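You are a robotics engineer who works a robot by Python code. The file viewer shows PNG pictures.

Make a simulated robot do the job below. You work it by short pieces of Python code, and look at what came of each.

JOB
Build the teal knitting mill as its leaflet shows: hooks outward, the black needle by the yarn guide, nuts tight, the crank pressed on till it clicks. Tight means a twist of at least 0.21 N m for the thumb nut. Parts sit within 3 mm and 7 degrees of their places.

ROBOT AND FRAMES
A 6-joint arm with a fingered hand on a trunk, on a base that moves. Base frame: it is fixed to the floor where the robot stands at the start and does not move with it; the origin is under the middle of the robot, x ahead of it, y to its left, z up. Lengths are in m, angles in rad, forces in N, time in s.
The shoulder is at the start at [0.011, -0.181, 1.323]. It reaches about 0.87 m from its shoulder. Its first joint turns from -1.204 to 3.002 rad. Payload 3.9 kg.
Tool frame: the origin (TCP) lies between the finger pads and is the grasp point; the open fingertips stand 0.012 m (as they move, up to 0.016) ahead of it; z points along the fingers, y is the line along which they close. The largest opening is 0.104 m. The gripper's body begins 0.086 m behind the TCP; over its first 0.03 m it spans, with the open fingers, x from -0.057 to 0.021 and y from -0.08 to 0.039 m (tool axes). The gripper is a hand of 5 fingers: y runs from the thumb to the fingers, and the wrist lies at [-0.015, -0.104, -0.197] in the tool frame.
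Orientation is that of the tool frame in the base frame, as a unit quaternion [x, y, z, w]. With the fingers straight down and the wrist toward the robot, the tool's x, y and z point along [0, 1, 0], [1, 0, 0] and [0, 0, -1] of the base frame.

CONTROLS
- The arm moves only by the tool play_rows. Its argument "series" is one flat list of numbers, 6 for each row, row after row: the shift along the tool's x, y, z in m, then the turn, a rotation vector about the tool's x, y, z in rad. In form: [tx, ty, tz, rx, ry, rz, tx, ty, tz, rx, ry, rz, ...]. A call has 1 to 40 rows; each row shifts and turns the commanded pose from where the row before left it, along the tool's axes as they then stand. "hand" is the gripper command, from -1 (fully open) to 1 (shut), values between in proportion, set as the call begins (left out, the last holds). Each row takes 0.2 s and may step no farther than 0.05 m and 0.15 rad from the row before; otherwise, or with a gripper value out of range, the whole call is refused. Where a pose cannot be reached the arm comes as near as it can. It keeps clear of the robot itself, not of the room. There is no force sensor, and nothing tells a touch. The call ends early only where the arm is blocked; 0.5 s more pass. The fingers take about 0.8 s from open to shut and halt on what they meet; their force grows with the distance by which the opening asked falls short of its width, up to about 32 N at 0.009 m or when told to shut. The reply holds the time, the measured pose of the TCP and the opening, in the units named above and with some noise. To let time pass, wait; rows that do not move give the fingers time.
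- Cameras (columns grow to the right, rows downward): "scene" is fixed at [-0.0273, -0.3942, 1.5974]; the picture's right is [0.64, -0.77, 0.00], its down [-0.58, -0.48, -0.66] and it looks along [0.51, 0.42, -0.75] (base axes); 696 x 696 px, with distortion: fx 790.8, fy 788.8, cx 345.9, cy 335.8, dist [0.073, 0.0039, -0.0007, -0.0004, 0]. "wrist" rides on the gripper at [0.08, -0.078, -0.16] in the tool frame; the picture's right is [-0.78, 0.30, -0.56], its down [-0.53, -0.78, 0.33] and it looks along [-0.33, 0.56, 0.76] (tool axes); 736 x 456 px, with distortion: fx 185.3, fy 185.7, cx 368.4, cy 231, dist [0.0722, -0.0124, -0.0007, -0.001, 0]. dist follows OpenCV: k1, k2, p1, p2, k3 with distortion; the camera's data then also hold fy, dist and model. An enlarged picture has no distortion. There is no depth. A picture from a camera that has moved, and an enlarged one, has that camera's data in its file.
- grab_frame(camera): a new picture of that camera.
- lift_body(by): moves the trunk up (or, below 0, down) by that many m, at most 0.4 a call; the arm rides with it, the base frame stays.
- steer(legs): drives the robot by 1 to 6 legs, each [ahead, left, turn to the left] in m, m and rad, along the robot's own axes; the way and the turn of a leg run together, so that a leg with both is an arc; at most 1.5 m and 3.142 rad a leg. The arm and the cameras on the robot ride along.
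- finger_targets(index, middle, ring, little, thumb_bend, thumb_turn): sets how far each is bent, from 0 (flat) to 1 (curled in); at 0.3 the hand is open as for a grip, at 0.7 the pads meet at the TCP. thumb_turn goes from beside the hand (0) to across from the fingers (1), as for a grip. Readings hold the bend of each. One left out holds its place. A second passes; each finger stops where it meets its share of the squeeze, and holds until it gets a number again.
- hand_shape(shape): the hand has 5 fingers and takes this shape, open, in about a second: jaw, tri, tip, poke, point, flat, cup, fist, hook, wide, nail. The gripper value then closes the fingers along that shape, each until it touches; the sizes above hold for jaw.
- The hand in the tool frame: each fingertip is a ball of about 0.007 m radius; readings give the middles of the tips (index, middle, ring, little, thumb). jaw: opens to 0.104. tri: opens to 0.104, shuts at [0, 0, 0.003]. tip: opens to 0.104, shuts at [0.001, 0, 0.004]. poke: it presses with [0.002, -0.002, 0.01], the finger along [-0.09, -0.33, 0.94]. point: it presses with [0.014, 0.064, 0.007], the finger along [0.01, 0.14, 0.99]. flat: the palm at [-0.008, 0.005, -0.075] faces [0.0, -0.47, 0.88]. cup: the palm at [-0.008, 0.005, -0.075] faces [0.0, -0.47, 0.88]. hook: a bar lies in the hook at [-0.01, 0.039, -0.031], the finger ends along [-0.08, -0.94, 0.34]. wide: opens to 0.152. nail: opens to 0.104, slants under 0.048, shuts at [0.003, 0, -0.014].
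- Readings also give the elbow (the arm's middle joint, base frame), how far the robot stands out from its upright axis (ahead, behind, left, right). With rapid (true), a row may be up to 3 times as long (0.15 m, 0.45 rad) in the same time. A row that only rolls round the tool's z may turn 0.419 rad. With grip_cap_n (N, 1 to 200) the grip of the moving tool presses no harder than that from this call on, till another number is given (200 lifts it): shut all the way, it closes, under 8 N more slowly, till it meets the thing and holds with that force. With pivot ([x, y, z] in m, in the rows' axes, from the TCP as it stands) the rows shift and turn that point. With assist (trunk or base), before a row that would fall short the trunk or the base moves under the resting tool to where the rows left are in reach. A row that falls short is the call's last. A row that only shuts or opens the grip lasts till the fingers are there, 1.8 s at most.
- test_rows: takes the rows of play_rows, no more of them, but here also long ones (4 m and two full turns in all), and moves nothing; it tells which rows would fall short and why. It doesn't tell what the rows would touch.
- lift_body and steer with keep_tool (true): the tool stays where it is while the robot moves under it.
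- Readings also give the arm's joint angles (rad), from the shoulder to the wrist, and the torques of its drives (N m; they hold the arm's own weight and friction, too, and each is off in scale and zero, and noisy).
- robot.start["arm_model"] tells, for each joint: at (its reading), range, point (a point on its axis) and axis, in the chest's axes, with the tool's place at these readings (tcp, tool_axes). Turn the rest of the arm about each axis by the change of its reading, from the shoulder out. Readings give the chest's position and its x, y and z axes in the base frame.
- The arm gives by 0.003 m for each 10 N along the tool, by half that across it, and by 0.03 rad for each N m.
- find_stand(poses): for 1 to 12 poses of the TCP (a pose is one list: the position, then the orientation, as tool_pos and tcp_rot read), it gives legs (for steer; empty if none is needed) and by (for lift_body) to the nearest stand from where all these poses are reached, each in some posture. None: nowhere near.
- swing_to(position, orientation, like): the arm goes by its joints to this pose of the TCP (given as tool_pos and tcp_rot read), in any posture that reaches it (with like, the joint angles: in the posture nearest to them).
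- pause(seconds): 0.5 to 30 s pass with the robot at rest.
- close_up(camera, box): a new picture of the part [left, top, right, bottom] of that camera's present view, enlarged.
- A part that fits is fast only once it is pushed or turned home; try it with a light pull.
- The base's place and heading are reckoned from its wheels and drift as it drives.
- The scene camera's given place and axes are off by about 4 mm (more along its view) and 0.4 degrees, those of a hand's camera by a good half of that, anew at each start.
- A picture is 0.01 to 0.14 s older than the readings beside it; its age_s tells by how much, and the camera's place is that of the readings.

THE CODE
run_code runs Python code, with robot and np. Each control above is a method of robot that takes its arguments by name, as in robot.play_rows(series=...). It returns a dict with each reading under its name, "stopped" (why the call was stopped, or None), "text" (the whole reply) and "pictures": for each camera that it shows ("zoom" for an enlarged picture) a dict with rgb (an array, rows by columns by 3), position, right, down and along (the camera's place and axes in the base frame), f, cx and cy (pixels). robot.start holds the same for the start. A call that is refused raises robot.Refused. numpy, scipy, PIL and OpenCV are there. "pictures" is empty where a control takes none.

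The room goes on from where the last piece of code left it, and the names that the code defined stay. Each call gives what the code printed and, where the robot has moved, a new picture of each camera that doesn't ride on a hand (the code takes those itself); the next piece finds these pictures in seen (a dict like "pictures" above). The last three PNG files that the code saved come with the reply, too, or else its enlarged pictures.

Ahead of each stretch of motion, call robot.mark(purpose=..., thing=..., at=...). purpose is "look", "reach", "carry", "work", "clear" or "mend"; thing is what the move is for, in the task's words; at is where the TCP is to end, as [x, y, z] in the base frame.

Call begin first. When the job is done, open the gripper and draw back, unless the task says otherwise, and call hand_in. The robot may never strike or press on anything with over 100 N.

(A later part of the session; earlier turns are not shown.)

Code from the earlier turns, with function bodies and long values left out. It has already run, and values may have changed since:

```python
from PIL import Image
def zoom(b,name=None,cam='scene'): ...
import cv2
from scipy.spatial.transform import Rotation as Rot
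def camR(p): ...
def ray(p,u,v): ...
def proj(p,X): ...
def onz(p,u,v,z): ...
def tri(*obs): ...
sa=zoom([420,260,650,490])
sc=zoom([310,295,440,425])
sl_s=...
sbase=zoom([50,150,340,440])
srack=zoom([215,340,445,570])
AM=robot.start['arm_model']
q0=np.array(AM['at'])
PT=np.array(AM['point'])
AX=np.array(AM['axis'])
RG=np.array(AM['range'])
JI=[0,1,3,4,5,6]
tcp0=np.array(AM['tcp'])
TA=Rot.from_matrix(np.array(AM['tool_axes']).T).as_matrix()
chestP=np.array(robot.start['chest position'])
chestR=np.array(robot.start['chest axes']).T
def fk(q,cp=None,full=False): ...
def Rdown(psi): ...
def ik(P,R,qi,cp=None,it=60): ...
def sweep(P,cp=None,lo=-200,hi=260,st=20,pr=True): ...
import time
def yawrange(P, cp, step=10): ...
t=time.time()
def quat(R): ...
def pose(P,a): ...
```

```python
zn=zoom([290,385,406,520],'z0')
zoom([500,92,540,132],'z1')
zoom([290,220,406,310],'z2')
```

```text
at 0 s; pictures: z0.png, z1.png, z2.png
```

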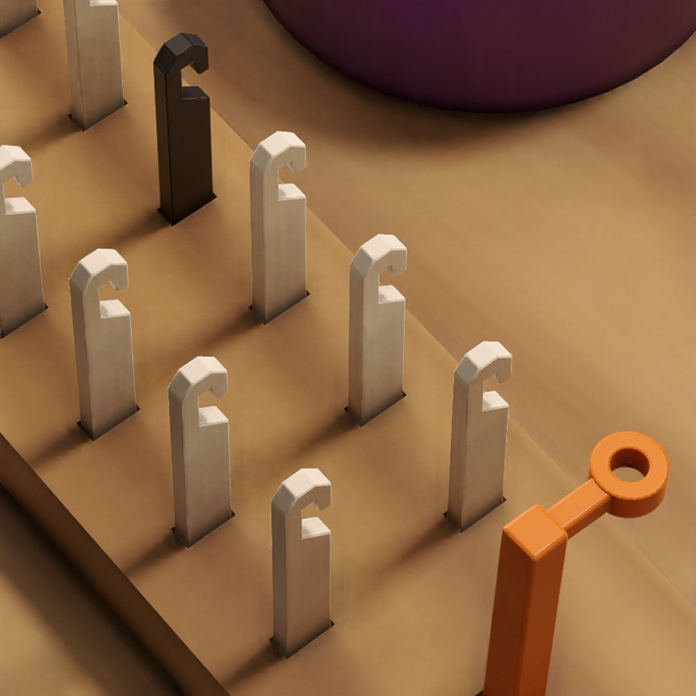

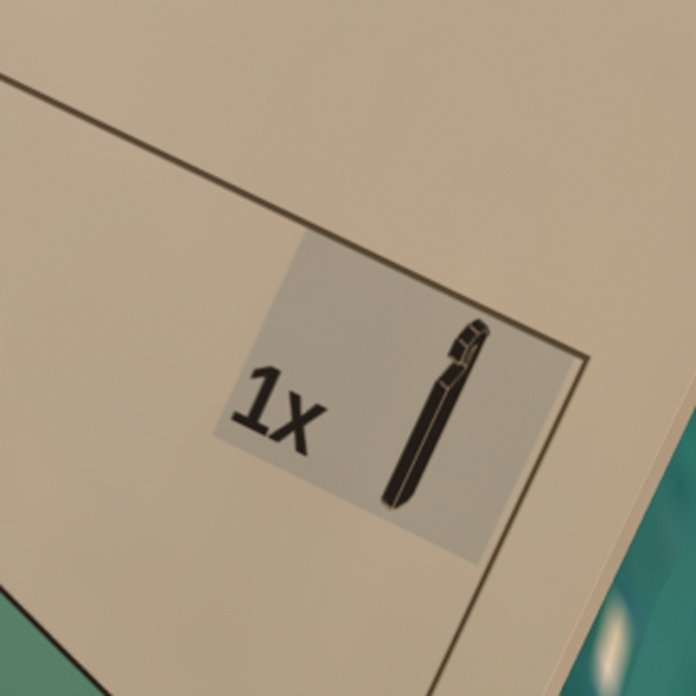

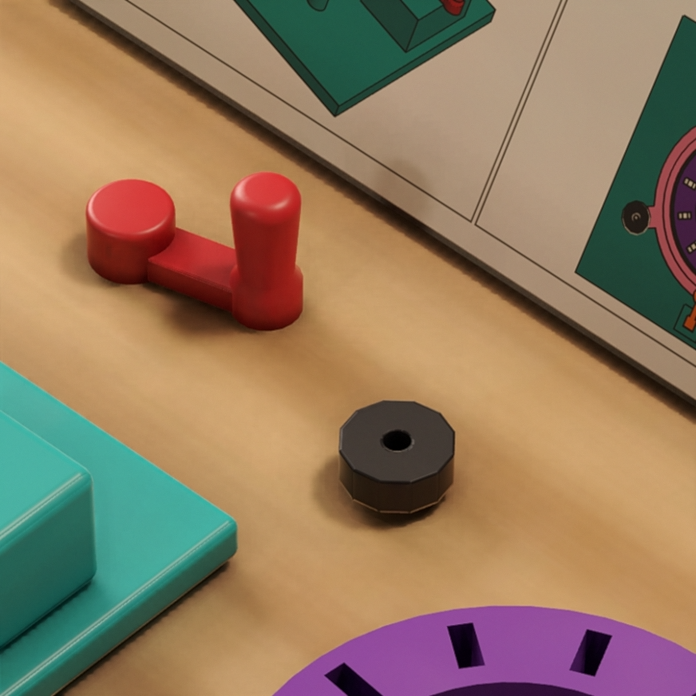

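```python
def hgt(p,uvb,uvt,zb):
    B=onz(p,*uvb,zb); o,d=ray(p,*uvt)
    # closest point on vertical through B
    A=np.c_[d,[0,0,-1.]]; s=np.linalg.lstsq(A,B-o,rcond=None)[0]; return s[1], np.linalg.norm((o+d*s[0]-B)[:2])
zt=0.79
print('rack thick',hgt(srack,(633,557),(636,526),zt))
print('needle slot corners',[onz(zn,*q,zt+.02) for q in [(270,639),(288,657),(334,625)]])
a,b,c=[onz(zn,*q,zt+.02) for q in [(270,639),(288,657),(334,625)]]; print(np.linalg.norm(a-b),np.linalg.norm(c-b))
print('needle shoulder h',hgt(zn,(330,626),(330,534),zt+.02),' top',hgt(zn,(303,633),(307,473),zt+.02))
a,b,c=[onz(zn,*q,zt+.02) for q in [(274,640),(288,654),(330,625)]]; print('needle sec',np.linalg.norm(a-b),np.linalg.norm(c-b))
print('purple h',hgt(sc,(350,598),(353,478),zt))
a,b,c=[onz(sc,*q,zt+.045) for q in [(108,290),(160,283),(164,302)]]; print('slot',np.linalg.norm(a-b),np.linalg.norm(c-b))
print('post',hgt(sbase,(336,422),(324,364),zt+.012),hgt(sbase,(336,422),(320,341),zt+.012))
print('plate',hgt(sbase,(354,599),(353,588),zt))
print('box',hgt(sbase,(501,450),(499,408),zt+.012))
print('sock',hgt(sbase,(155,417),(148,382),zt+.012))
print('square',hgt(sbase,(298,339),(297,332),zt+.018))
print('guide',hgt(srack,(498,565),(513,465),zt+.02))
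# yellow
def fitcirc(P):
    P=np.array(P)[:,:2]; A=np.c_[2*P,np.ones(len(P))]; s=np.linalg.lstsq(A,(P**2).sum(1),rcond=None)[0]; r=np.sqrt(s[2]+s[0]**2+s[1]**2); return s[:2],r,np.abs(np.linalg.norm(P-s[:2],axis=1)-r).max()
yo=[(340,309),(245,291),(150,308),(84,362),(57,440),(80,517),(150,583),(245,616)]
yi=[(338,338),(245,315),(160,330),(108,378),(91,445),(120,518),(180,572),(245,590)]
print('yellow',fitcirc([onz(sa,*q,zt+.04) for q in yo]),fitcirc([onz(sa,*q,zt+.04) for q in yi]))
print('yellow h',hgt(sa,(225,383),(228,315),zt))
po=[(278,168),(310,101),(410,63),(520,90),(590,150),(614,215),(590,280),(370,281),(300,228)]
pi_=[(295,170),(322,110),(412,74),(515,100),(575,152),(597,213),(575,270),(385,275),(315,222)]
print('pink',fitcirc([onz(sa,*q,zt+.018) for q in po]),fitcirc([onz(sa,*q,zt+.018) for q in pi_]))
print('pink h',hgt(sa,(413,100),(414,74),zt))

def rodr(ax,th):
    K=np.array([[0,-ax[2],ax[1]],[ax[2],0,-ax[0]],[-ax[1],ax[0],0]])
    return np.eye(3)+np.sin(th)[:,None,None]*K+(1-np.cos(th))[:,None,None]*(K@K)
def fkb(Q):
    n=len(Q); R=np.tile(np.eye(3),(n,1,1)); t=np.zeros((n,3)); pts=[];axs=[]
    for i,j in enumerate(JI):
        pts.append(R@PT[j]+t); axs.append(R@AX[j])
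        Rj=rodr(AX[j],Q[:,i]-q0[j])
        t=np.einsum('nij,nj->ni',R,PT[j]-Rj@PT[j])+t; R=R@Rj
    return R@tcp0+t,R@TA,np.stack(pts,1),np.stack(axs,1)
def ikb(P,R,Q,it=30,mg=0.0):
    # chest frame
    Q=Q.copy(); lo=RG[JI,0]+mg; hi=RG[JI,1]-mg
    for k in range(it+1):
        p,Rt,pts,axs=fkb(Q)
        e=np.c_[P-p,0.3*Rot.from_matrix(R@Rt.transpose(0,2,1)).as_rotvec()]
        if k==it: break
        J=np.concatenate([np.cross(axs,p[:,None]-pts),0.3*axs],2) # n,6(j),6
        dq=np.linalg.solve(J@J.transpose(0,2,1)+1e-5*np.eye(6),(J@e[...,None]))[...,0]
        dq*=np.minimum(1,0.35/(np.abs(dq).max(1)+1e-12))[:,None]
        Q=np.clip(Q+dq,lo,hi)
    return Q,np.linalg.norm(e,axis=1)
```

```text
rack thick (np.float64(0.023249613550225104), np.float64(0.0006459665682983191))
needle slot corners [array([ 0.2966, -0.1063,  0.81  ]), array([ 0.2957, -0.1121,  0.81  ]), array([ 0.3079, -0.1148,  0.81  ])]
0.005802881088411279 0.012472517391642826
needle shoulder h (np.float64(0.03863641266090633), np.float64(5.114424020674273e-05))  top (np.float64(0.06564154519531114), np.float64(0.001225170774123529))
needle sec 0.004513880392808935 0.01135866472350728
purple h (np.float64(0.046091918707845195), np.float64(0.000609178298155873))
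slot 0.012453653480282873 0.005943586064830915
post (np.float64(0.04711732419650662), np.float64(0.00040090160716708387)) (np.float64(0.0648363649063052), np.float64(0.0009433714043967914))
plate (np.float64(0.009331654729448469), np.float64(0.0007873615036350245))
box (np.float64(0.03433743425984665), np.float64(0.0017180261190146478))
sock (np.float64(0.027917533327823797), np.float64(0.00224841281518559))
square (np.float64(0.0056769154257573905), np.float64(0.00034217563099462104))
guide (np.float64(0.07139765998633128), np.float64(0.0027866818721363996))
yellow (array([ 0.5223, -0.1848]), np.float64(0.08055988600105246), np.float64(0.0012970971237114132)) (array([ 0.5216, -0.1849]), np.float64(0.06789380756002422), np.float64(0.0013622025321352593))
yellow h (np.float64(0.043979988127440736), np.float64(0.004946631710179295))
pink (array([ 0.7141, -0.1635]), np.float64(0.0736558252432207), np.float64(0.0029974746216025056)) (array([ 0.7142, -0.1635]), np.float64(0.06630500080368508), np.float64(0.0026905082869722458))
pink h (np.float64(0.01631347503807374), np.float64(0.0027865072438781986))
at 0 s; pictures: none, as the robot has not moved
```

```python
def Rtool(psi,tau=0.0):
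    # tau>0: raises the -x (little finger) side
    return Rdown(psi)@Rot.from_rotvec([0,-tau,0]).as_matrix()
print(Rtool(0,0.3))
xs=np.arange(0.15,0.751,0.025); ys=np.arange(-0.8,0.101,0.025); YA=np.arange(-180,181,10)
XX,YY=np.meshgrid(xs,ys,indexing='ij')
def table(zrel,tau,mg=0.04):
    P=np.c_[XX.ravel()+0.0304,YY.ravel()+0.005,np.full(XX.size,zrel)]
    ok=np.zeros((len(YA),len(P)),bool); Qs=np.zeros((len(YA),len(P),6))
    for i,a in enumerate(YA):
        R=np.tile(Rtool(np.radians(a),tau),(len(P),1,1))
        s=np.array([0.1,0.3,1.6,np.clip(a/80,-1,1),-1.3,-np.radians(a)*0.9])
        Q,e=ikb(P,R,np.tile(s,(len(P),1)),it=22,mg=mg)
        ok[i]=(e<1e-3)&(Q[:,4]<-0.2); Qs[i]=Q
    return ok.reshape(len(YA),*XX.shape),Qs.reshape(len(YA),*XX.shape,6)
t=time.time()
T0=table(0.89-1.3223,0.0); print(time.time()-t)
def show(ok):
    for ix in range(2,len(xs),2):
        row=[]
        for iy in range(2,len(ys)-2,2):
            o=ok[:,ix,iy]
            if not o.any(): row.append('    --    ');continue
            # longest run
            best=(0,0);s=None
            for k,v in enumerate(list(o)+[False]):
                if v and s is None: s=k
                if not v and s is not None:
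                    if k-s>best[1]-best[0]: best=(s,k)
                    s=None
            row.append('%4d:%-4d '%(YA[best[0]],YA[best[1]-1]))
        print('%.2f'%xs[ix],''.join(row))
    print('    ',''.join('  %6.2f  '%ys[iy] for iy in range(2,len(ys)-2,2)))
show(T0[0])
```

```text
[[ 0.      1.      0.    ]
 [ 0.9553  0.     -0.2955]
 [-0.2955  0.     -0.9553]]
6.28999137878418
0.20 -160:-110 -180:-120 -170:-130   80:120    90:150   110:160   120:150  -100:-50  -100:-30  -110:0      80:120    80:110    90:100    80:80       --        --        --    
0.25 -140:-100 -170:-100 -160:-100   50:100    60:120    80:130    80:130  -100:-40  -100:-20  -110:20    -40:120     0:110    20:90     60:80       --        --        --    
0.30 -130:-10  -150:-40  -170:-70  -140:-70    40:100    50:110  -100:-40  -100:-20  -100:10   -100:110  -110:110   -10:100    20:90     50:80       --        --        --    
0.35 -110:-20  -130:10   -150:30   -170:60   -130:-20  -110:-20  -110:10   -100:110  -100:110  -100:100  -110:100   -20:100    10:90     40:80     80:80       --        --    
0.40  -80:-40  -110:-10  -130:20   -150:40   -160:70   -130:100  -120:100  -110:100  -110:100  -110:100  -110:100   -30:90     10:90     30:90     60:90       --        --    
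0.45     --     -80:-20  -110:0    -120:30   -140:50   -150:70   -140:100  -120:100  -120:100  -110:100  -110:100  -110:90    -10:90     20:90     50:100    90:110      --    
0.50     --        --     -80:-20  -100:10   -110:30   -130:50   -140:70   -140:90   -150:110  -130:120  -120:100  -120:100   -20:110    10:110    40:150    70:140   110:130  
0.55     --        --        --     -70:-20   -90:10   -100:30   -110:40   -120:60   -120:70   -120:90   -120:100  -120:100  -110:110     0:110    30:110    50:110    80:100  
0.60     --        --        --        --     -50:-30   -70:0     -80:20    -90:40    -90:50    -90:60    -90:70    -90:80    -80:80    -30:80     10:80     40:80     60:70   
0.65     --        --        --        --        --        --     -40:-10   -60:10    -60:20    -60:30    -60:40    -60:50    -60:50    -50:50    -20:50     20:50     40:40   
0.70     --        --        --        --        --        --        --        --        --        --     -20:0     -20:10    -20:10    -10:10       --        --        --    
0.75     --        --        --        --        --        --        --        --        --        --        --        --        --        --        --        --        --    
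        -0.75     -0.70     -0.65     -0.60     -0.55     -0.50     -0.45     -0.40     -0.35     -0.30     -0.25     -0.20     -0.15     -0.10     -0.05      0.00      0.05
at 0 s; pictures: none, as the robot has not moved
```

```python
from scipy.optimize import linear_sum_assignment
NEED=np.array([[0.3354,0.0588],[0.3283,0.0248],[0.3214,-0.0094],[0.3144,-0.0433],[0.3078,-0.0774],[0.3012,-0.1112],[0.3834,0.0494],[0.3762,0.0152],[0.369,-0.0189],[0.3625,-0.0531],[0.3557,-0.0874],[0.349,-0.121]])
MC=np.array([0.443,0.306]); TH=177+30*np.arange(12); SL=MC+0.0527*np.c_[np.cos(np.radians(TH)),np.sin(np.radians(TH))]
def look(ok,P,yaw,b,h):
    c,s=np.cos(np.radians(h)),np.sin(np.radians(h)); d=P-b
    x=c*d[:,0]+s*d[:,1]; y=-s*d[:,0]+c*d[:,1]; a=(yaw-h+180)%360-180
    fx=(x-xs[0])/0.025; fy=(y-ys[0])/0.025; fa=(a+180)/10
    ins=(fx>=0)&(fx<len(xs)-1)&(fy>=0)&(fy<len(ys)-1)
    ix=np.clip(fx.astype(int),0,len(xs)-2); iy=np.clip(fy.astype(int),0,len(ys)-2); ia=np.clip(fa.astype(int),0,len(YA)-2)
    v=np.zeros(len(P))
    for i in (0,1):
        for j in (0,1):
            for k in (0,1):
                w=np.abs(1-i-(fx-ix))*np.abs(1-j-(fy-iy))*np.abs(1-k-(fa-ia)); v+=w*ok[ia+k,ix+i,iy+j]
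    return v*ins
def search(okp,okq,offs=(90,-90),thr=0.75):
    res=[]
    for bx in np.arange(-0.25,0.021,0.02):
        for by in np.arange(0.1,0.62,0.02):
            for h in range(-40,61,5):
                b=np.array([bx,by]); M=np.zeros((12,12))
                for o in offs:
                    vp=look(okp,NEED,np.full(12,-11.3+o),b,h); vq=look(okq,SL,TH+o,b,h)
                    M=np.maximum(M,np.minimum(vp[:,None],vq[None,:]))
                M[8,1:]=0; M[:8,0]=0; M[9:,0]=0
                if (M.max(0)>thr).sum()<10 or (M.max(1)>thr).sum()<10: continue
                r,c=linear_sum_assignment(-(M>thr).astype(float)-0.1*M); res.append(((M[r,c]>thr).sum(),round(M[r,c].sum(),2),round(bx,2),round(by,2),h))
    return sorted(res,reverse=True)
TB={}
t=time.time()
for tau in (0,20):
    for dz in (0.0,):
        TB[tau,dz]=(table(0.85-1.3223-dz,np.radians(tau))[0],table(0.90-1.3223-dz,np.radians(tau))[0])
        r=search(*TB[tau,dz]); print(tau,dz,len([x for x in r if x[0]==12]),r[:8],time.time()-t)
```

```text
0 0.0 166 [(np.int64(12), np.float64(12.0), np.float64(0.01), np.float64(0.52), 5), (np.int64(12), np.float64(12.0), np.float64(-0.01), np.float64(0.52), 5), (np.int64(12), np.float64(12.0), np.float64(-0.01), np.float64(0.5), 10), (np.int64(12), np.float64(12.0), np.float64(-0.03), np.float64(0.52), 10), (np.int64(12), np.float64(12.0), np.float64(-0.03), np.float64(0.5), 10), (np.int64(12), np.float64(12.0), np.float64(-0.03), np.float64(0.48), 10), (np.int64(12), np.float64(12.0), np.float64(-0.05), np.float64(0.5), 10), (np.int64(12), np.float64(12.0), np.float64(-0.05), np.float64(0.48), 10)] 22.388619661331177
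20 0.0 23 [(np.int64(12), np.float64(11.97), np.float64(-0.13), np.float64(0.4), 15), (np.int64(12), np.float64(11.94), np.float64(-0.11), np.float64(0.42), 15), (np.int64(12), np.float64(11.94), np.float64(-0.11), np.float64(0.4), 15), (np.int64(12), np.float64(11.92), np.float64(-0.15), np.float64(0.38), 15), (np.int64(12), np.float64(11.91), np.float64(-0.15), np.float64(0.38), 20), (np.int64(12), np.float64(11.84), np.float64(-0.15), np.float64(0.36), 15), (np.int64(12), np.float64(11.81), np.float64(-0.05), np.float64(0.5), 10), (np.int64(12), np.float64(11.81), np.float64(-0.09), np.float64(0.46), 15)] 49.438127279281616
at 0 s; pictures: none, as the robot has not moved
```

```python
r0=search(*TB[0,0.0])
good=[x for x in r0 if x[1]>=11.99]
from collections import defaultdict
dd=defaultdict(list)
for x in good: dd[(x[4],float(x[2]))].append(float(x[3]))
for k in sorted(dd): print(k,sorted(dd[k]))
def yr(ok,P,b,h):
    A=np.arange(-170,181,10)+h; v=look(ok,np.tile(P,(len(A),1)),A,np.array(b),h)>0.75
    s=[];st=None
    for k,x in enumerate(list(v)+[False]):
        if x and st is None: st=k
        if not x and st is not None: s.append((int(A[st]),int(A[k-1])));st=None
    return s
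PTS=dict(purple=(0.498,-0.007),mill=tuple(MC),yellowL=(0.52,-0.11),yellowN=(0.447,-0.185),pinkL=(0.714,-0.093),pinkN=(0.644,-0.163),nutA=(0.393,-0.228),nutB=(0.28,-0.225),nutC=(0.596,0.105),guide=(0.318,-0.155),crank=(0.61,0.19),shaft=(0.47,0.16),post1=(0.397,0.399),post2=(0.545,0.3025),post3=(0.388,0.221),sock=(0.335,0.31))
for b,h in (((-0.07,0.46),10),((-0.03,0.48),10),((-0.03,0.3),15),((0.0,0.25),25),((0.0,0.2),25)):
    print(b,h,{k:yr(TB[0,0.0][0],np.array(v),b,h) for k,v in PTS.items()})
```

```text
(5, -0.05) [0.48]
(5, -0.01) [0.52]
(5, 0.01) [0.52]
(10, -0.11) [0.44]
(10, -0.09) [0.44, 0.46]
(10, -0.07) [0.46, 0.48]
(10, -0.05) [0.46, 0.48, 0.5]
(10, -0.03) [0.48, 0.5, 0.52]
(10, -0.01) [0.48, 0.5]
(15, -0.13) [0.42]
(15, -0.11) [0.38, 0.4, 0.42, 0.44, 0.46, 0.48]
(15, -0.09) [0.4, 0.42, 0.44, 0.46]
(15, -0.07) [0.42, 0.44, 0.46, 0.48]
(15, -0.05) [0.42, 0.44]
(20, -0.15) [0.34, 0.36, 0.4]
(20, -0.13) [0.32, 0.34, 0.36, 0.38, 0.4, 0.42, 0.44, 0.46]
(20, -0.11) [0.34, 0.36, 0.38, 0.4, 0.42, 0.44, 0.46, 0.48]
(20, -0.09) [0.4, 0.42, 0.44]
(25, -0.15) [0.3, 0.32, 0.34, 0.36, 0.4, 0.42, 0.44]
(25, -0.13) [0.34, 0.36, 0.38, 0.4]
(30, -0.17) [0.34]
(-0.07, 0.46) 10 {'purple': [(-100, 30)], 'mill': [(-120, 120)], 'yellowL': [(-50, -30)], 'yellowN': [(-70, -20)], 'pinkL': [], 'pinkN': [], 'nutA': [(-80, -30)], 'nutB': [(-130, -80), (-60, -40)], 'nutC': [(-50, 10)], 'guide': [(-150, -20), (10, 40)], 'crank': [(-50, 20)], 'shaft': [(-140, 100)], 'post1': [(10, 120)], 'post2': [(-90, 80)], 'post3': [(-110, 110)], 'sock': [(-110, -100), (-20, 110)]}
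(-0.03, 0.48) 10 {'purple': [(-110, 40)], 'mill': [(-110, 110)], 'yellowL': [(-70, -10)], 'yellowN': [(-90, -20)], 'pinkL': [], 'pinkN': [], 'nutA': [(-90, -20)], 'nutB': [(-140, -110), (-90, -90), (-70, -70), (0, 0)], 'nutC': [(-80, 40)], 'guide': [(-150, -80), (30, 30)], 'crank': [(-80, 50)], 'shaft': [(-120, 120)], 'post1': [(10, 110)], 'post2': [(-100, 90)], 'post3': [(-100, 120)], 'sock': [(-110, -90), (-40, 110)]}
(-0.03, 0.3) 15 {'purple': [(-125, 115)], 'mill': [(25, 125)], 'yellowL': [(-125, 65)], 'yellowN': [(-145, 65)], 'pinkL': [], 'pinkN': [(-35, -15)], 'nutA': [(-155, -35), (35, 75), (195, 195)], 'nutB': [(-145, -115), (85, 165)], 'nutC': [(-95, 75)], 'guide': [(-115, -65), (75, 145)], 'crank': [(-65, 75)], 'shaft': [(-105, 125)], 'post1': [(95, 125)], 'post2': [(-85, 115)], 'post3': [(5, 115)], 'sock': [(65, 105)]}
(0.0, 0.25) 25 {'purple': [(-95, 135)], 'mill': [(35, 125)], 'yellowL': [(-115, 125)], 'yellowN': [(-125, -65), (65, 145)], 'pinkL': [(-55, 15)], 'pinkN': [(-85, 25)], 'nutA': [(-135, -115), (85, 175)], 'nutB': [], 'nutC': [(-125, 115)], 'guide': [], 'crank': [(-105, 105)], 'shaft': [(-85, 125)], 'post1': [(95, 135)], 'post2': [(-95, 135)], 'post3': [(15, 125)], 'sock': [(85, 115)]}
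(0.0, 0.2) 25 {'purple': [(-95, 135)], 'mill': [(55, 135)], 'yellowL': [(-105, 135)], 'yellowN': [(-105, -45), (75, 145)], 'pinkL': [(-55, 25)], 'pinkN': [(-105, 55)], 'nutA': [(-135, -85), (95, 185)], 'nutB': [], 'nutC': [(-115, 115)], 'guide': [], 'crank': [(-85, 105)], 'shaft': [(-95, 125)], 'post1': [(125, 155)], 'post2': [(5, 125)], 'post3': [(35, 125)], 'sock': []}
at 0 s; pictures: none, as the robot has not moved
```

```python
def mosaic(cam,boxes,F):
    tiles=[zoom(b,None,cam) for b in boxes]
    lo=np.min([[-(p['cx'])/p['f'],-(p['cy'])/p['f']] for p in tiles],0); hi=np.max([[(p['rgb'].shape[1]-p['cx'])/p['f'],(p['rgb'].shape[0]-p['cy'])/p['f']] for p in tiles],0)
    Wd,Hd=((hi-lo)*F).astype(int)+1; cx,cy=-lo*F
    out=np.zeros((Hd,Wd,3),np.uint8)
    for p in tiles:
        s=F/p['f']; M=np.array([[s,0,cx-s*p['cx']],[0,s,cy-s*p['cy']]])
        im=cv2.warpAffine(p['rgb'],M,(Wd,Hd),flags=cv2.INTER_CUBIC); m=cv2.warpAffine(np.full(p['rgb'].shape[:2],255,np.uint8),M,(Wd,Hd))==255
        m=cv2.erode(m.astype(np.uint8),np.ones((5,5),np.uint8))>0
        out[m]=im[m]
    d={k:np.mean([p[k] for p in tiles],0) for k in ('position','right','down','along')}
    d.update(rgb=out,f=F,cx=cx,cy=cy); return d
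def smosaic(x0=30,y0=170,x1=660,y1=630):
    bs=[[x,y,x+116,y+116] for y in range(y0,y1-10,108) for x in range(x0,x1-10,108) ]
    bs=[[min(b[0],580),min(b[1],580),min(b[0],580)+116,min(b[1],580)+116] for b in bs]
    return mosaic('scene',bs,4750.)
t=time.time(); SM0=smosaic(); print(time.time()-t,SM0['rgb'].shape)
Image.fromarray(SM0['rgb']).resize((SM0['rgb'].shape[1]//4,SM0['rgb'].shape[0]//4),Image.LANCZOS).save('z0.png')
```

```text
50.34766435623169 (3141, 3908, 3)
at 0 s; pictures: z0.png
```

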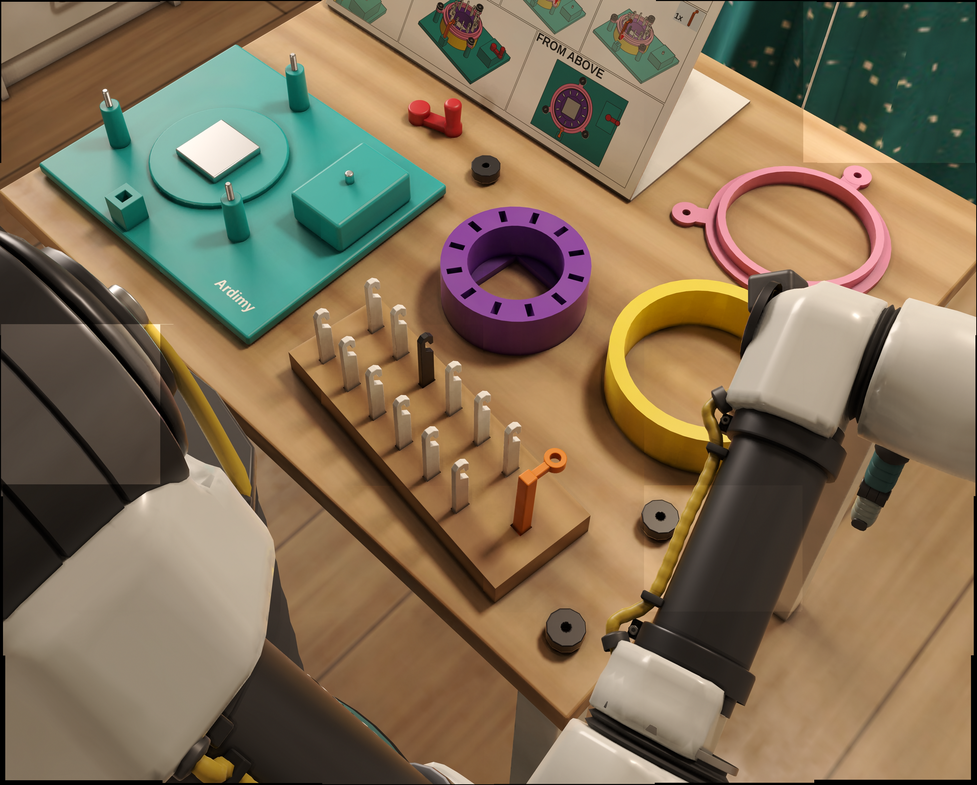

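```python
ST={}
def upd(r):
    ST.update({k:v for k,v in r.items() if k not in('pictures','text')}); return r
def legto(x,y,h):
    x0,y0,h0=ST['robot x, y, heading']; d=np.array([x-x0,y-y0]); th=h-h0; a=-(h0+th/2)
    v=np.array([[np.cos(a),-np.sin(a)],[np.sin(a),np.cos(a)]])@d/np.sinc(th/2/np.pi); return [float(v[0]),float(v[1]),float(th)]
upd(robot.start)
leg=legto(-0.085,0.425,np.radians(15)); print(leg)
robot.mark(purpose='reach',thing='purple needle cylinder',at=[0.455,0.2,0.938])
r=upd(robot.steer(legs=[leg])); print(r['text'])
```

```text
[-0.03004634699218757, 0.43287470880635925, 0.2577993877991494]
time: 2.7
tool_pos: [0.4518, 0.1988, 0.9387]
tcp_rot: [0.61, 0.793, -0.001, -0.001]
gripper_width: 0.1037
shape: jaw
bend: [0.3, 0.3, 0.3, 0.3, 0.3, 0.97]
fingertips: [[0.0066, 0.0588, 0.0031], [-0.011, 0.0593, 0.0036], [-0.0288, 0.059, 0.0003], [-0.0426, 0.0577, -0.019], [0.0007, -0.0591, 0.0018]]
joint angles: [0.075, 0.541, 0.0, 1.929, 0.463, -1.312, 0.188]
joint torques: [8.98, 8.78, 0.12, 5.86, -0.96, 0.73, -0.05]
elbow: [0.061, 0.1009, 1.0423]
trunk travel left (down, up): [-0.425, 0.032]
robot x, y, heading: [-0.0884, 0.4236, 0.253]
stands out: [0.54, 0.284, 0.284, 0.421]
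chest position: [-0.1152, 0.4169, 1.3219]
chest axes: [[0.9667, 0.2558, -0.0041], [-0.2558, 0.9667, -0.0005], [0.0038, 0.0015, 1.0]]
at 3 s; pictures: scene
```

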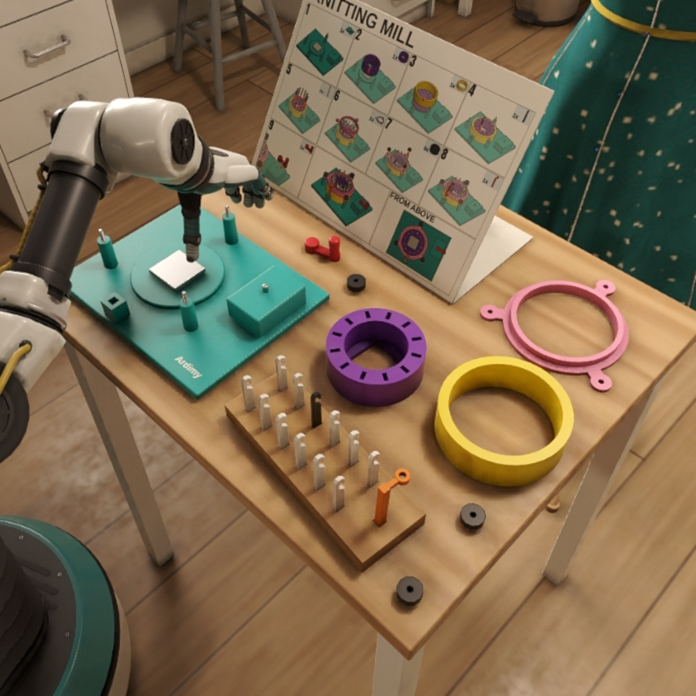

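```python
for i in range(4):
    r=robot.grab_frame(camera='wrist'); p=r['pictures']['wrist']
    print(r['time'],r['tool_pos'],r['tcp_rot'],p['position'],p['along'],p['right'])
W1=p
Image.fromarray(p['rgb']).resize((1472,912),Image.LANCZOS).save('z0.png')
zoom([150,130,290,270],'z1')
```

```text
Traceback (most recent call last):
  File "code19", line 4, in <module>
    print(r['time'],r['tool_pos'],r['tcp_rot'],p['position'],p['along'],p['right'])
          ~^^^^^^^^
KeyError: 'time'
at 3 s; pictures: none, as the robot has not moved
```

```python
print(r.keys(), r['text'])
for i in range(3):
    r=robot.grab_frame(camera='wrist'); p=r['pictures']['wrist']
    print(p['position'],p['along'],p['right'],p['age_s'])
W1=p
Image.fromarray(p['rgb']).resize((1472,912),Image.LANCZOS).save('z0.png')
zoom([150,130,290,270],'z1')
```

```text
dict_keys(['stopped', 'text', 'taken', 'pictures']) taken
[0.3568 0.2559 1.0966] [ 0.6218 -0.1813 -0.7619] [ 0.4852 -0.6744  0.5566] 0.027
[0.3568 0.2559 1.0966] [ 0.6218 -0.1813 -0.7619] [ 0.4852 -0.6744  0.5566] 0.027
[0.3568 0.2559 1.0966] [ 0.6218 -0.1813 -0.7619] [ 0.4852 -0.6744  0.5566] 0.027
at 3 s; pictures: z0.png, z1.png
```

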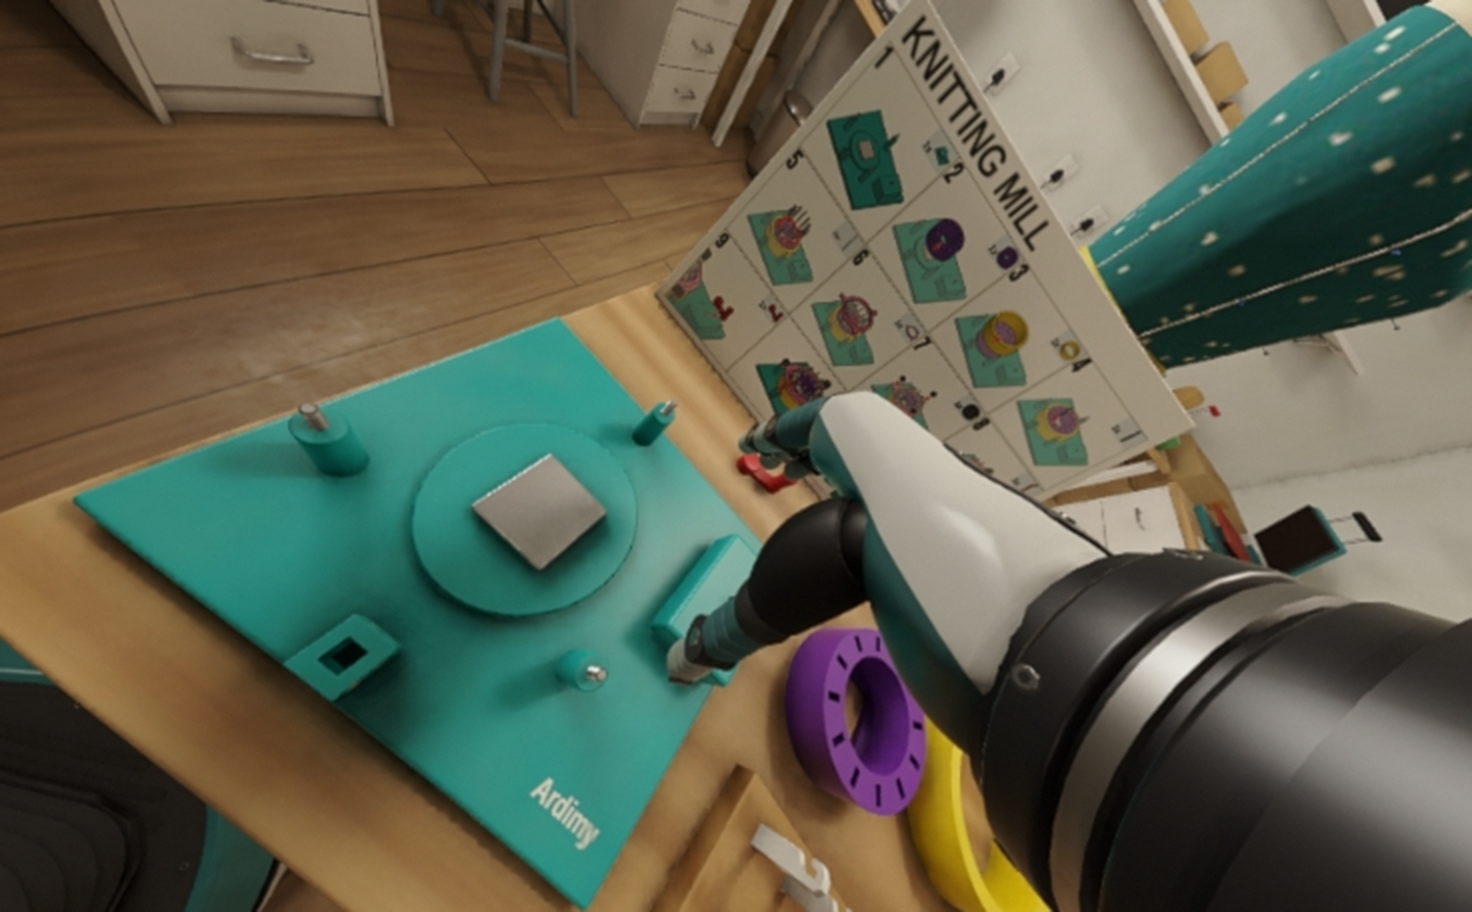

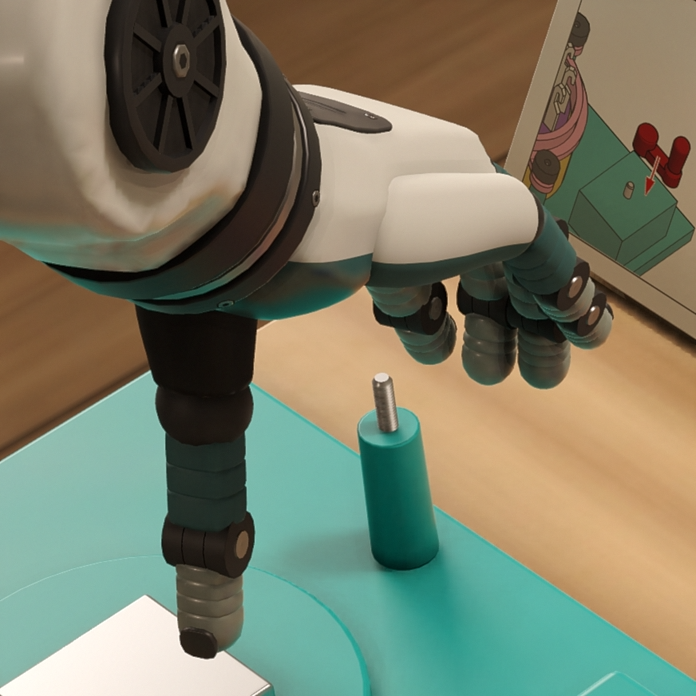

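```python
def wmosaic(x0,y0,x1,y1,w=160,F=900.):
    h=int(w*456/736); bs=[]
    nx=int(np.ceil((x1-x0-w)/(w*0.85)))+1; ny=int(np.ceil((y1-y0-h)/(h*0.85)))+1
    for y in np.linspace(y0,max(y0,y1-h),max(ny,1)):
        for x in np.linspace(x0,max(x0,x1-w),max(nx,1)): bs.append([int(x),int(y),int(x)+w,int(y)+h])
    return mosaic('wrist',bs,F)
def save(p,name,s=None):
    im=p['rgb'] if isinstance(p,dict) else p
    if s is None: s=min(1,1400/max(im.shape[:2]))
    Image.fromarray(im).resize((int(im.shape[1]*s),int(im.shape[0]*s)),Image.LANCZOS).save(name+'.png'); return s
t=time.time()
WM1=wmosaic(120,20,560,456); WM1['st']=dict(ST)
SM1=smosaic(220,150,660,630)
SL0=smosaic(260,0,560,200)
print(time.time()-t,WM1['rgb'].shape,save(WM1,'z0'),save(SM1,'z1'))
```

```text
60.512234687805176 (2006, 2045, 3) 0.684596577017115 0.4294478527607362
at 3 s; pictures: z0.png, z1.png
```

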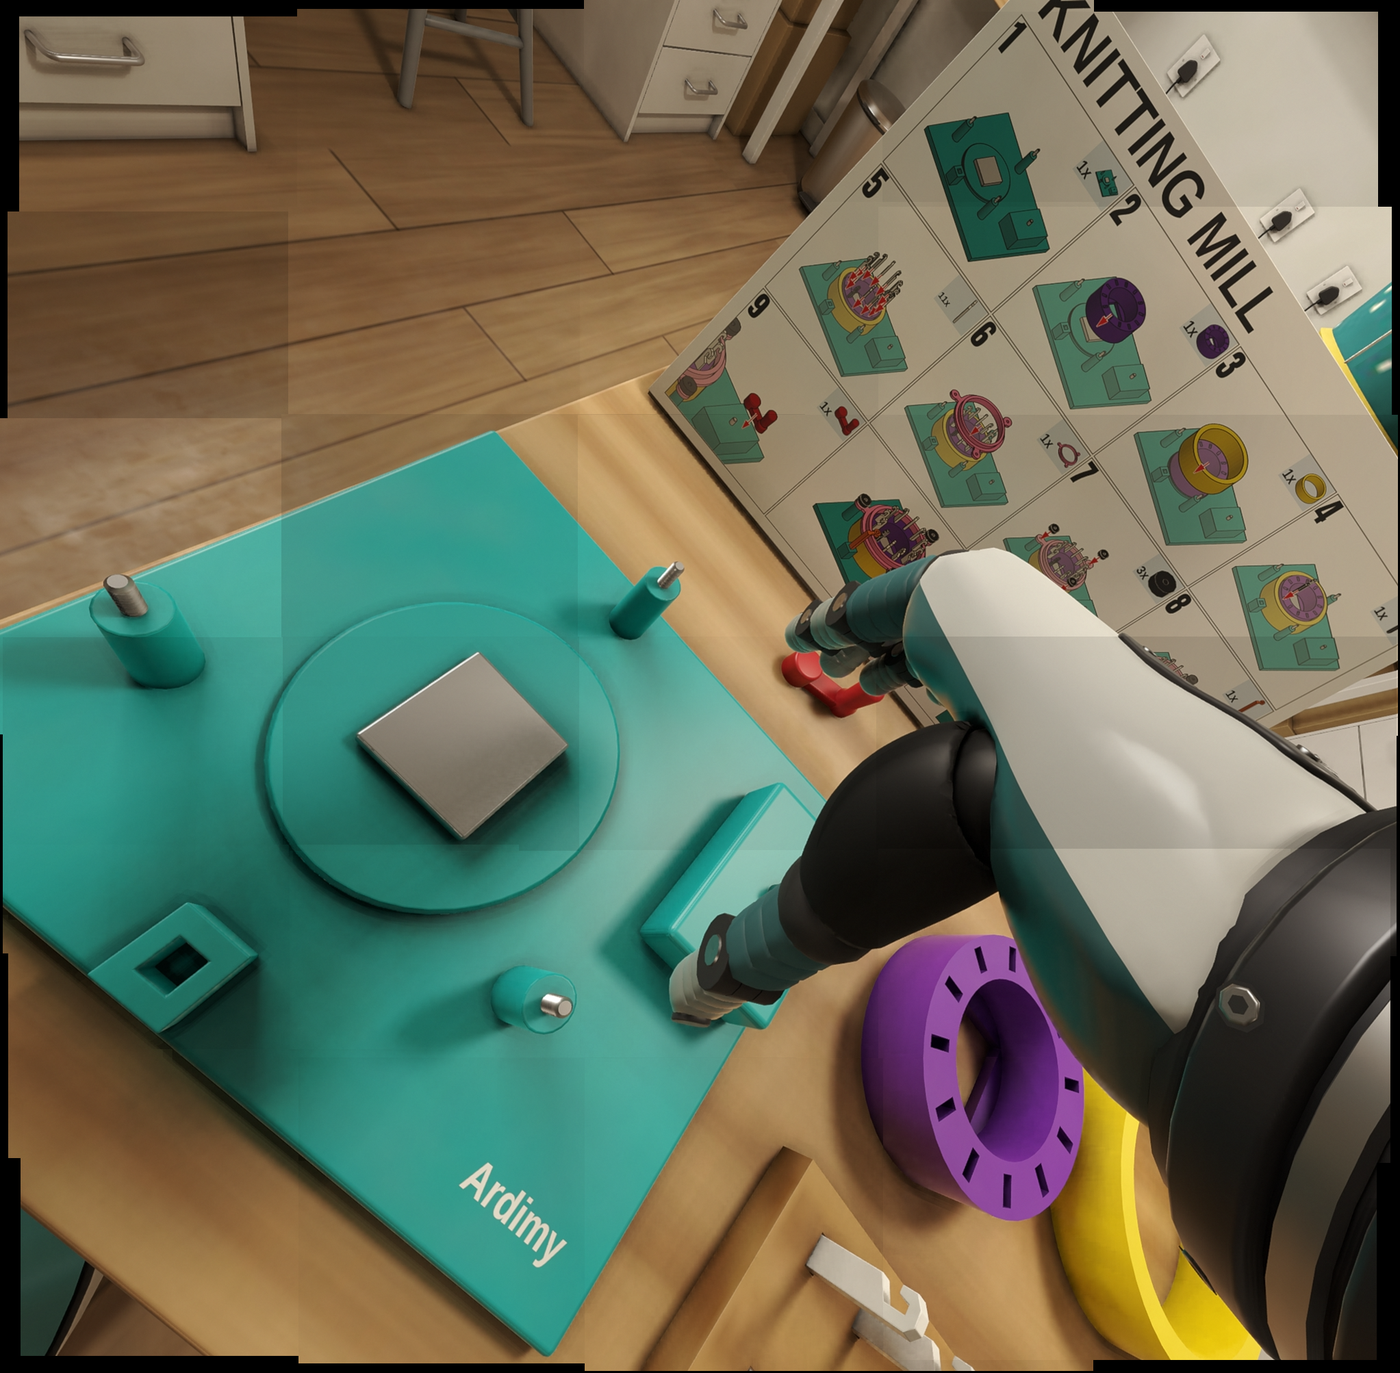

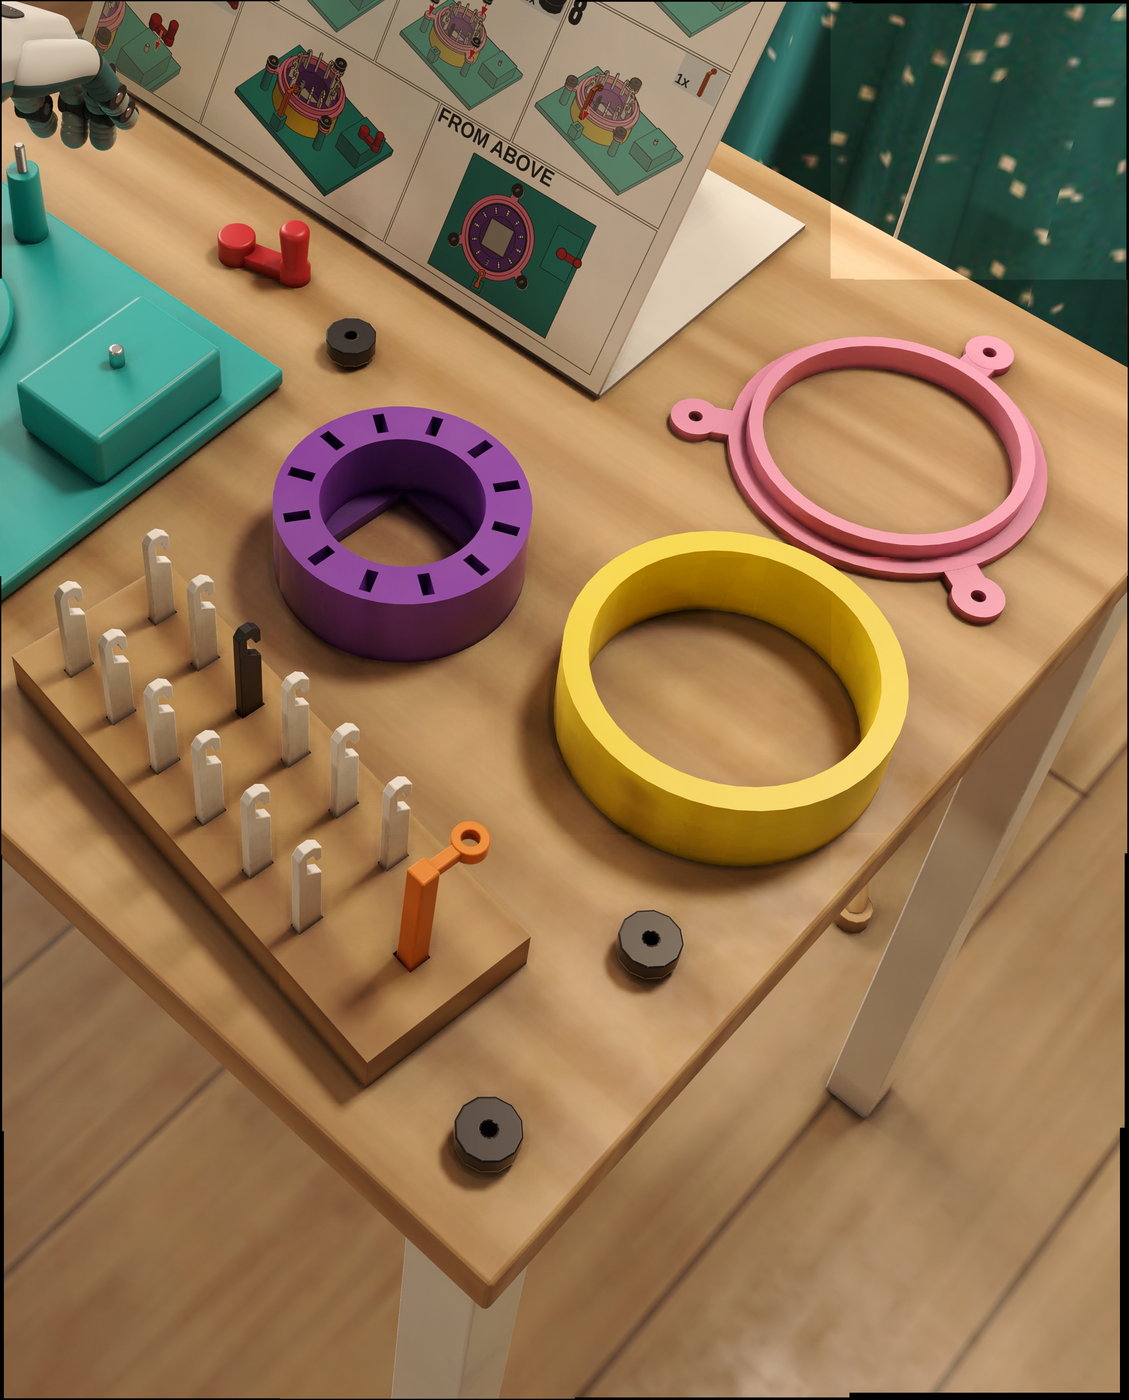

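```python
s1=0.684596577017115
def w1(u,v): return (WM1,(u+.5)/s1-.5,(v+.5)/s1-.5)
for nm,a,b in [('stud1',(122,192),(117,583)),('stud2',(422,135),(679,566)),('stud3',(320,341),(564,1008)),
   ('sqA',(237,287),(360,735)),('sqB',(309,239),(478,653)),('sqC',(370,285),(568,745)),('sqD',(298,333),(464,838)),('sock',(152,361),(171,966))]:
    print(nm,tri((sbase,*a),w1(*b)))
wsl=[(1012,958),(980,958),(953,989),(940,1043),(946,1109),(970,1165),(1007,1190),(1042,1181),(1065,1140),(1072,1085)]
for off in range(12):
    res=[tri((sc,*sl_s[(off-i)%12]),w1(*wsl[i])) for i in range(10)]
    e=np.mean([r[1][0] for r in res])
    if e<0.005: print(off,e,np.array([r[0] for r in res]))

def Rmeas(): return Rot.from_quat(ST['tcp_rot']).as_matrix()
CMD={'P':np.array(ST['tool_pos']),'R':Rmeas()}
def sync(): CMD['P']=np.array(ST['tool_pos']); CMD['R']=Rmeas()
def mkrows(wps,v=0.04,w=0.12,ease=True):
    P,R=CMD['P'].copy(),CMD['R'].copy(); rows=[]
    for k,wp in enumerate(wps):
        P1=np.array(wp[0],float); R1=R if wp[1] is None else (Rdown(np.radians(wp[1])) if np.isscalar(wp[1]) else wp[1])
        vv=wp[2] if len(wp)>2 else v
        rv=Rot.from_matrix(R.T@R1).as_rotvec(); d=np.linalg.norm(P1-P); a=np.linalg.norm(rv)
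        n=max(1,int(np.ceil(max(d/vv,a/w)-1e-6)))
        wts=[1.]*n
        if ease and n>=2 and (d/n>0.012 or a/n>0.05):
            if k==0: wts=[0.5]+wts
            if k==len(wps)-1: wts=wts+[0.45]
        s=np.cumsum(wts)/np.sum(wts); P0,R0=P.copy(),R.copy()
        for si in s:
            Pn=P0+(P1-P0)*si; Rn=R0@Rot.from_rotvec(rv*si).as_matrix()
            rows.append(np.r_[R.T@(Pn-P),Rot.from_matrix(R.T@Rn).as_rotvec()]); P,R=Pn,Rn
    return rows,P,R
def flat(rows): return [float(x) for r in rows for x in r]
def test(wps,**k):
    rows,P,R=mkrows(wps,**k); r=robot.test_rows(series=flat(rows[:40])); return len(rows),r['text']
def yawof(R): return np.degrees(np.arctan2(R[1,1],R[0,1]))
def report():
    e=Rot.from_matrix(Rmeas()@CMD['R'].T).as_rotvec()
    print('t',ST['time'],'pos',ST['tool_pos'],'dP mm',((np.array(ST['tool_pos'])-CMD['P'])*1e3).round(1),'dR deg',np.degrees(e).round(2),'yaw %.1f'%yawof(Rmeas()),'w',ST['gripper_width'],'stop',ST.get('stopped'),'chest z',ST['chest position'][2])
def play(rows,P,R,**k):
    k={a:b for a,b in k.items() if b is not None}
    for i in range(0,len(rows),40):
        r=upd(robot.play_rows(series=flat(rows[i:i+40]),**k))
        if r['stopped']: print('STOPPED',r['text']); sync(); return r
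    CMD['P'],CMD['R']=P,R; report(); return r
def go(wps,hand=None,cap=None,v=0.04,w=0.12,ease=True,tail=0,**k):
    rows,P,R=mkrows(wps,v,w,ease); rows+= [np.zeros(6)]*tail
    return play(rows,P,R,hand=hand,grip_cap_n=cap,**k)
def grip(hand,cap=None,n=1): return play([np.zeros(6)]*n,CMD['P'],CMD['R'],hand=hand,grip_cap_n=cap)
print(test([([0.498,-0.007,0.90],-42),([0.498,-0.007,0.81],-42)]))
```

```text
stud1 (array([0.3788, 0.3528, 0.9048]), [0.005240807477313145, 0.005240807477313122])
stud2 (array([0.515 , 0.2674, 0.9011]), [0.001965601129140521, 0.001965601129140471])
stud3 (array([0.374 , 0.1967, 0.8951]), [0.0017672846564042856, 0.001767284656404079])
sqA (array([0.3988, 0.2986, 0.8528]), [0.0035248462775620227, 0.0035248462775621355])
sqB (array([0.4472, 0.2948, 0.8565]), [0.0012355482876410975, 0.0012355482876412474])
sqC (array([0.4477, 0.2464, 0.8496]), [0.00121995623649177, 0.001219956236491834])
sqD (array([0.3976, 0.2495, 0.8486]), [0.002386032325327412, 0.002386032325327229])
sock (array([0.3274, 0.2807, 0.861 ]), [0.004634357217265519, 0.004634357217265437])
1 0.0005295139361057718 [[ 0.5279 -0.0021  0.8596]
 [ 0.5128  0.0194  0.8596]
 [ 0.4886  0.0303  0.8601]
 [ 0.463   0.0279  0.8601]
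 [ 0.442   0.0128  0.8599]
 [ 0.4314 -0.0109  0.8591]
 [ 0.4342 -0.0371  0.8587]
 [ 0.449  -0.0588  0.8588]
 [ 0.4728 -0.0696  0.8588]
 [ 0.4985 -0.0674  0.8589]]
(14, 'every row is in reach\nfingertips at the last pose, as now bent (base frame): [[0.545, -0.043, 0.808], [0.534, -0.057, 0.807], [0.523, -0.069, 0.811], [0.511, -0.079, 0.83], [0.454, 0.031, 0.809]]')
at 3 s; pictures: scene
```

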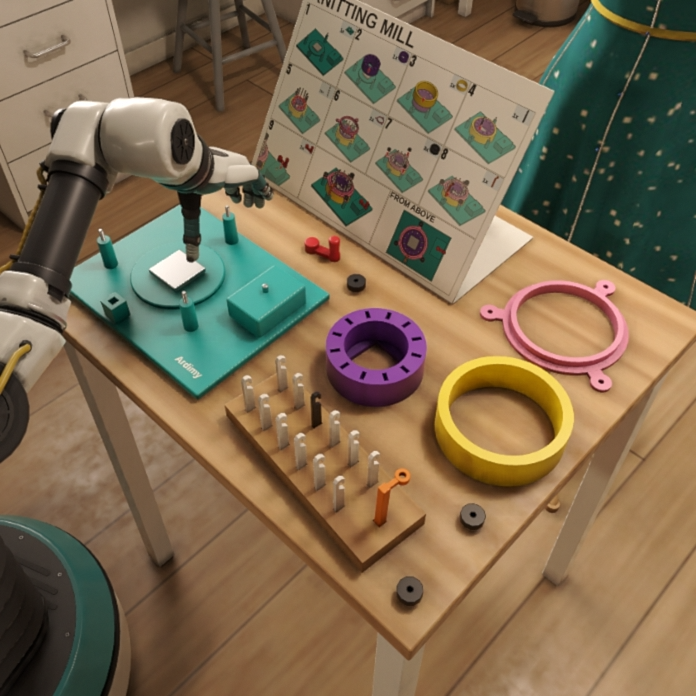

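```python
robot.mark(purpose='reach',thing='purple needle cylinder',at=[0.481,-0.02,0.915])
r=upd(robot.hand_shape(shape='wide')); print(ST['fingertips'],ST['bend'],ST['gripper_width'])
go([([0.481,-0.02,0.915],-42)])
print(ST['joint angles'])
p=robot.grab_frame(camera='wrist')['pictures']['wrist']; save(p,'z0',2)
```

```text
[[0.0065, 0.0833, -0.0136], [-0.0115, 0.0819, -0.0121], [-0.0283, 0.0819, -0.015], [-0.0436, 0.0726, -0.0321], [0.0007, -0.0832, -0.0134]] [0.14, 0.17, 0.14, 0.07, 0.0, 1.0] 0.1501
t 6.3 pos [0.4813, -0.0219, 0.9131] dP mm [ 0.3 -1.9 -1.9] dR deg [ 0.19 -0.42  0.05] yaw -41.9 w 0.1516 stop None chest z 1.3228
[0.105, 0.754, 0.0, 1.511, 0.208, -1.257, 1.023]
at 6 s; pictures: scene, z0.png
```

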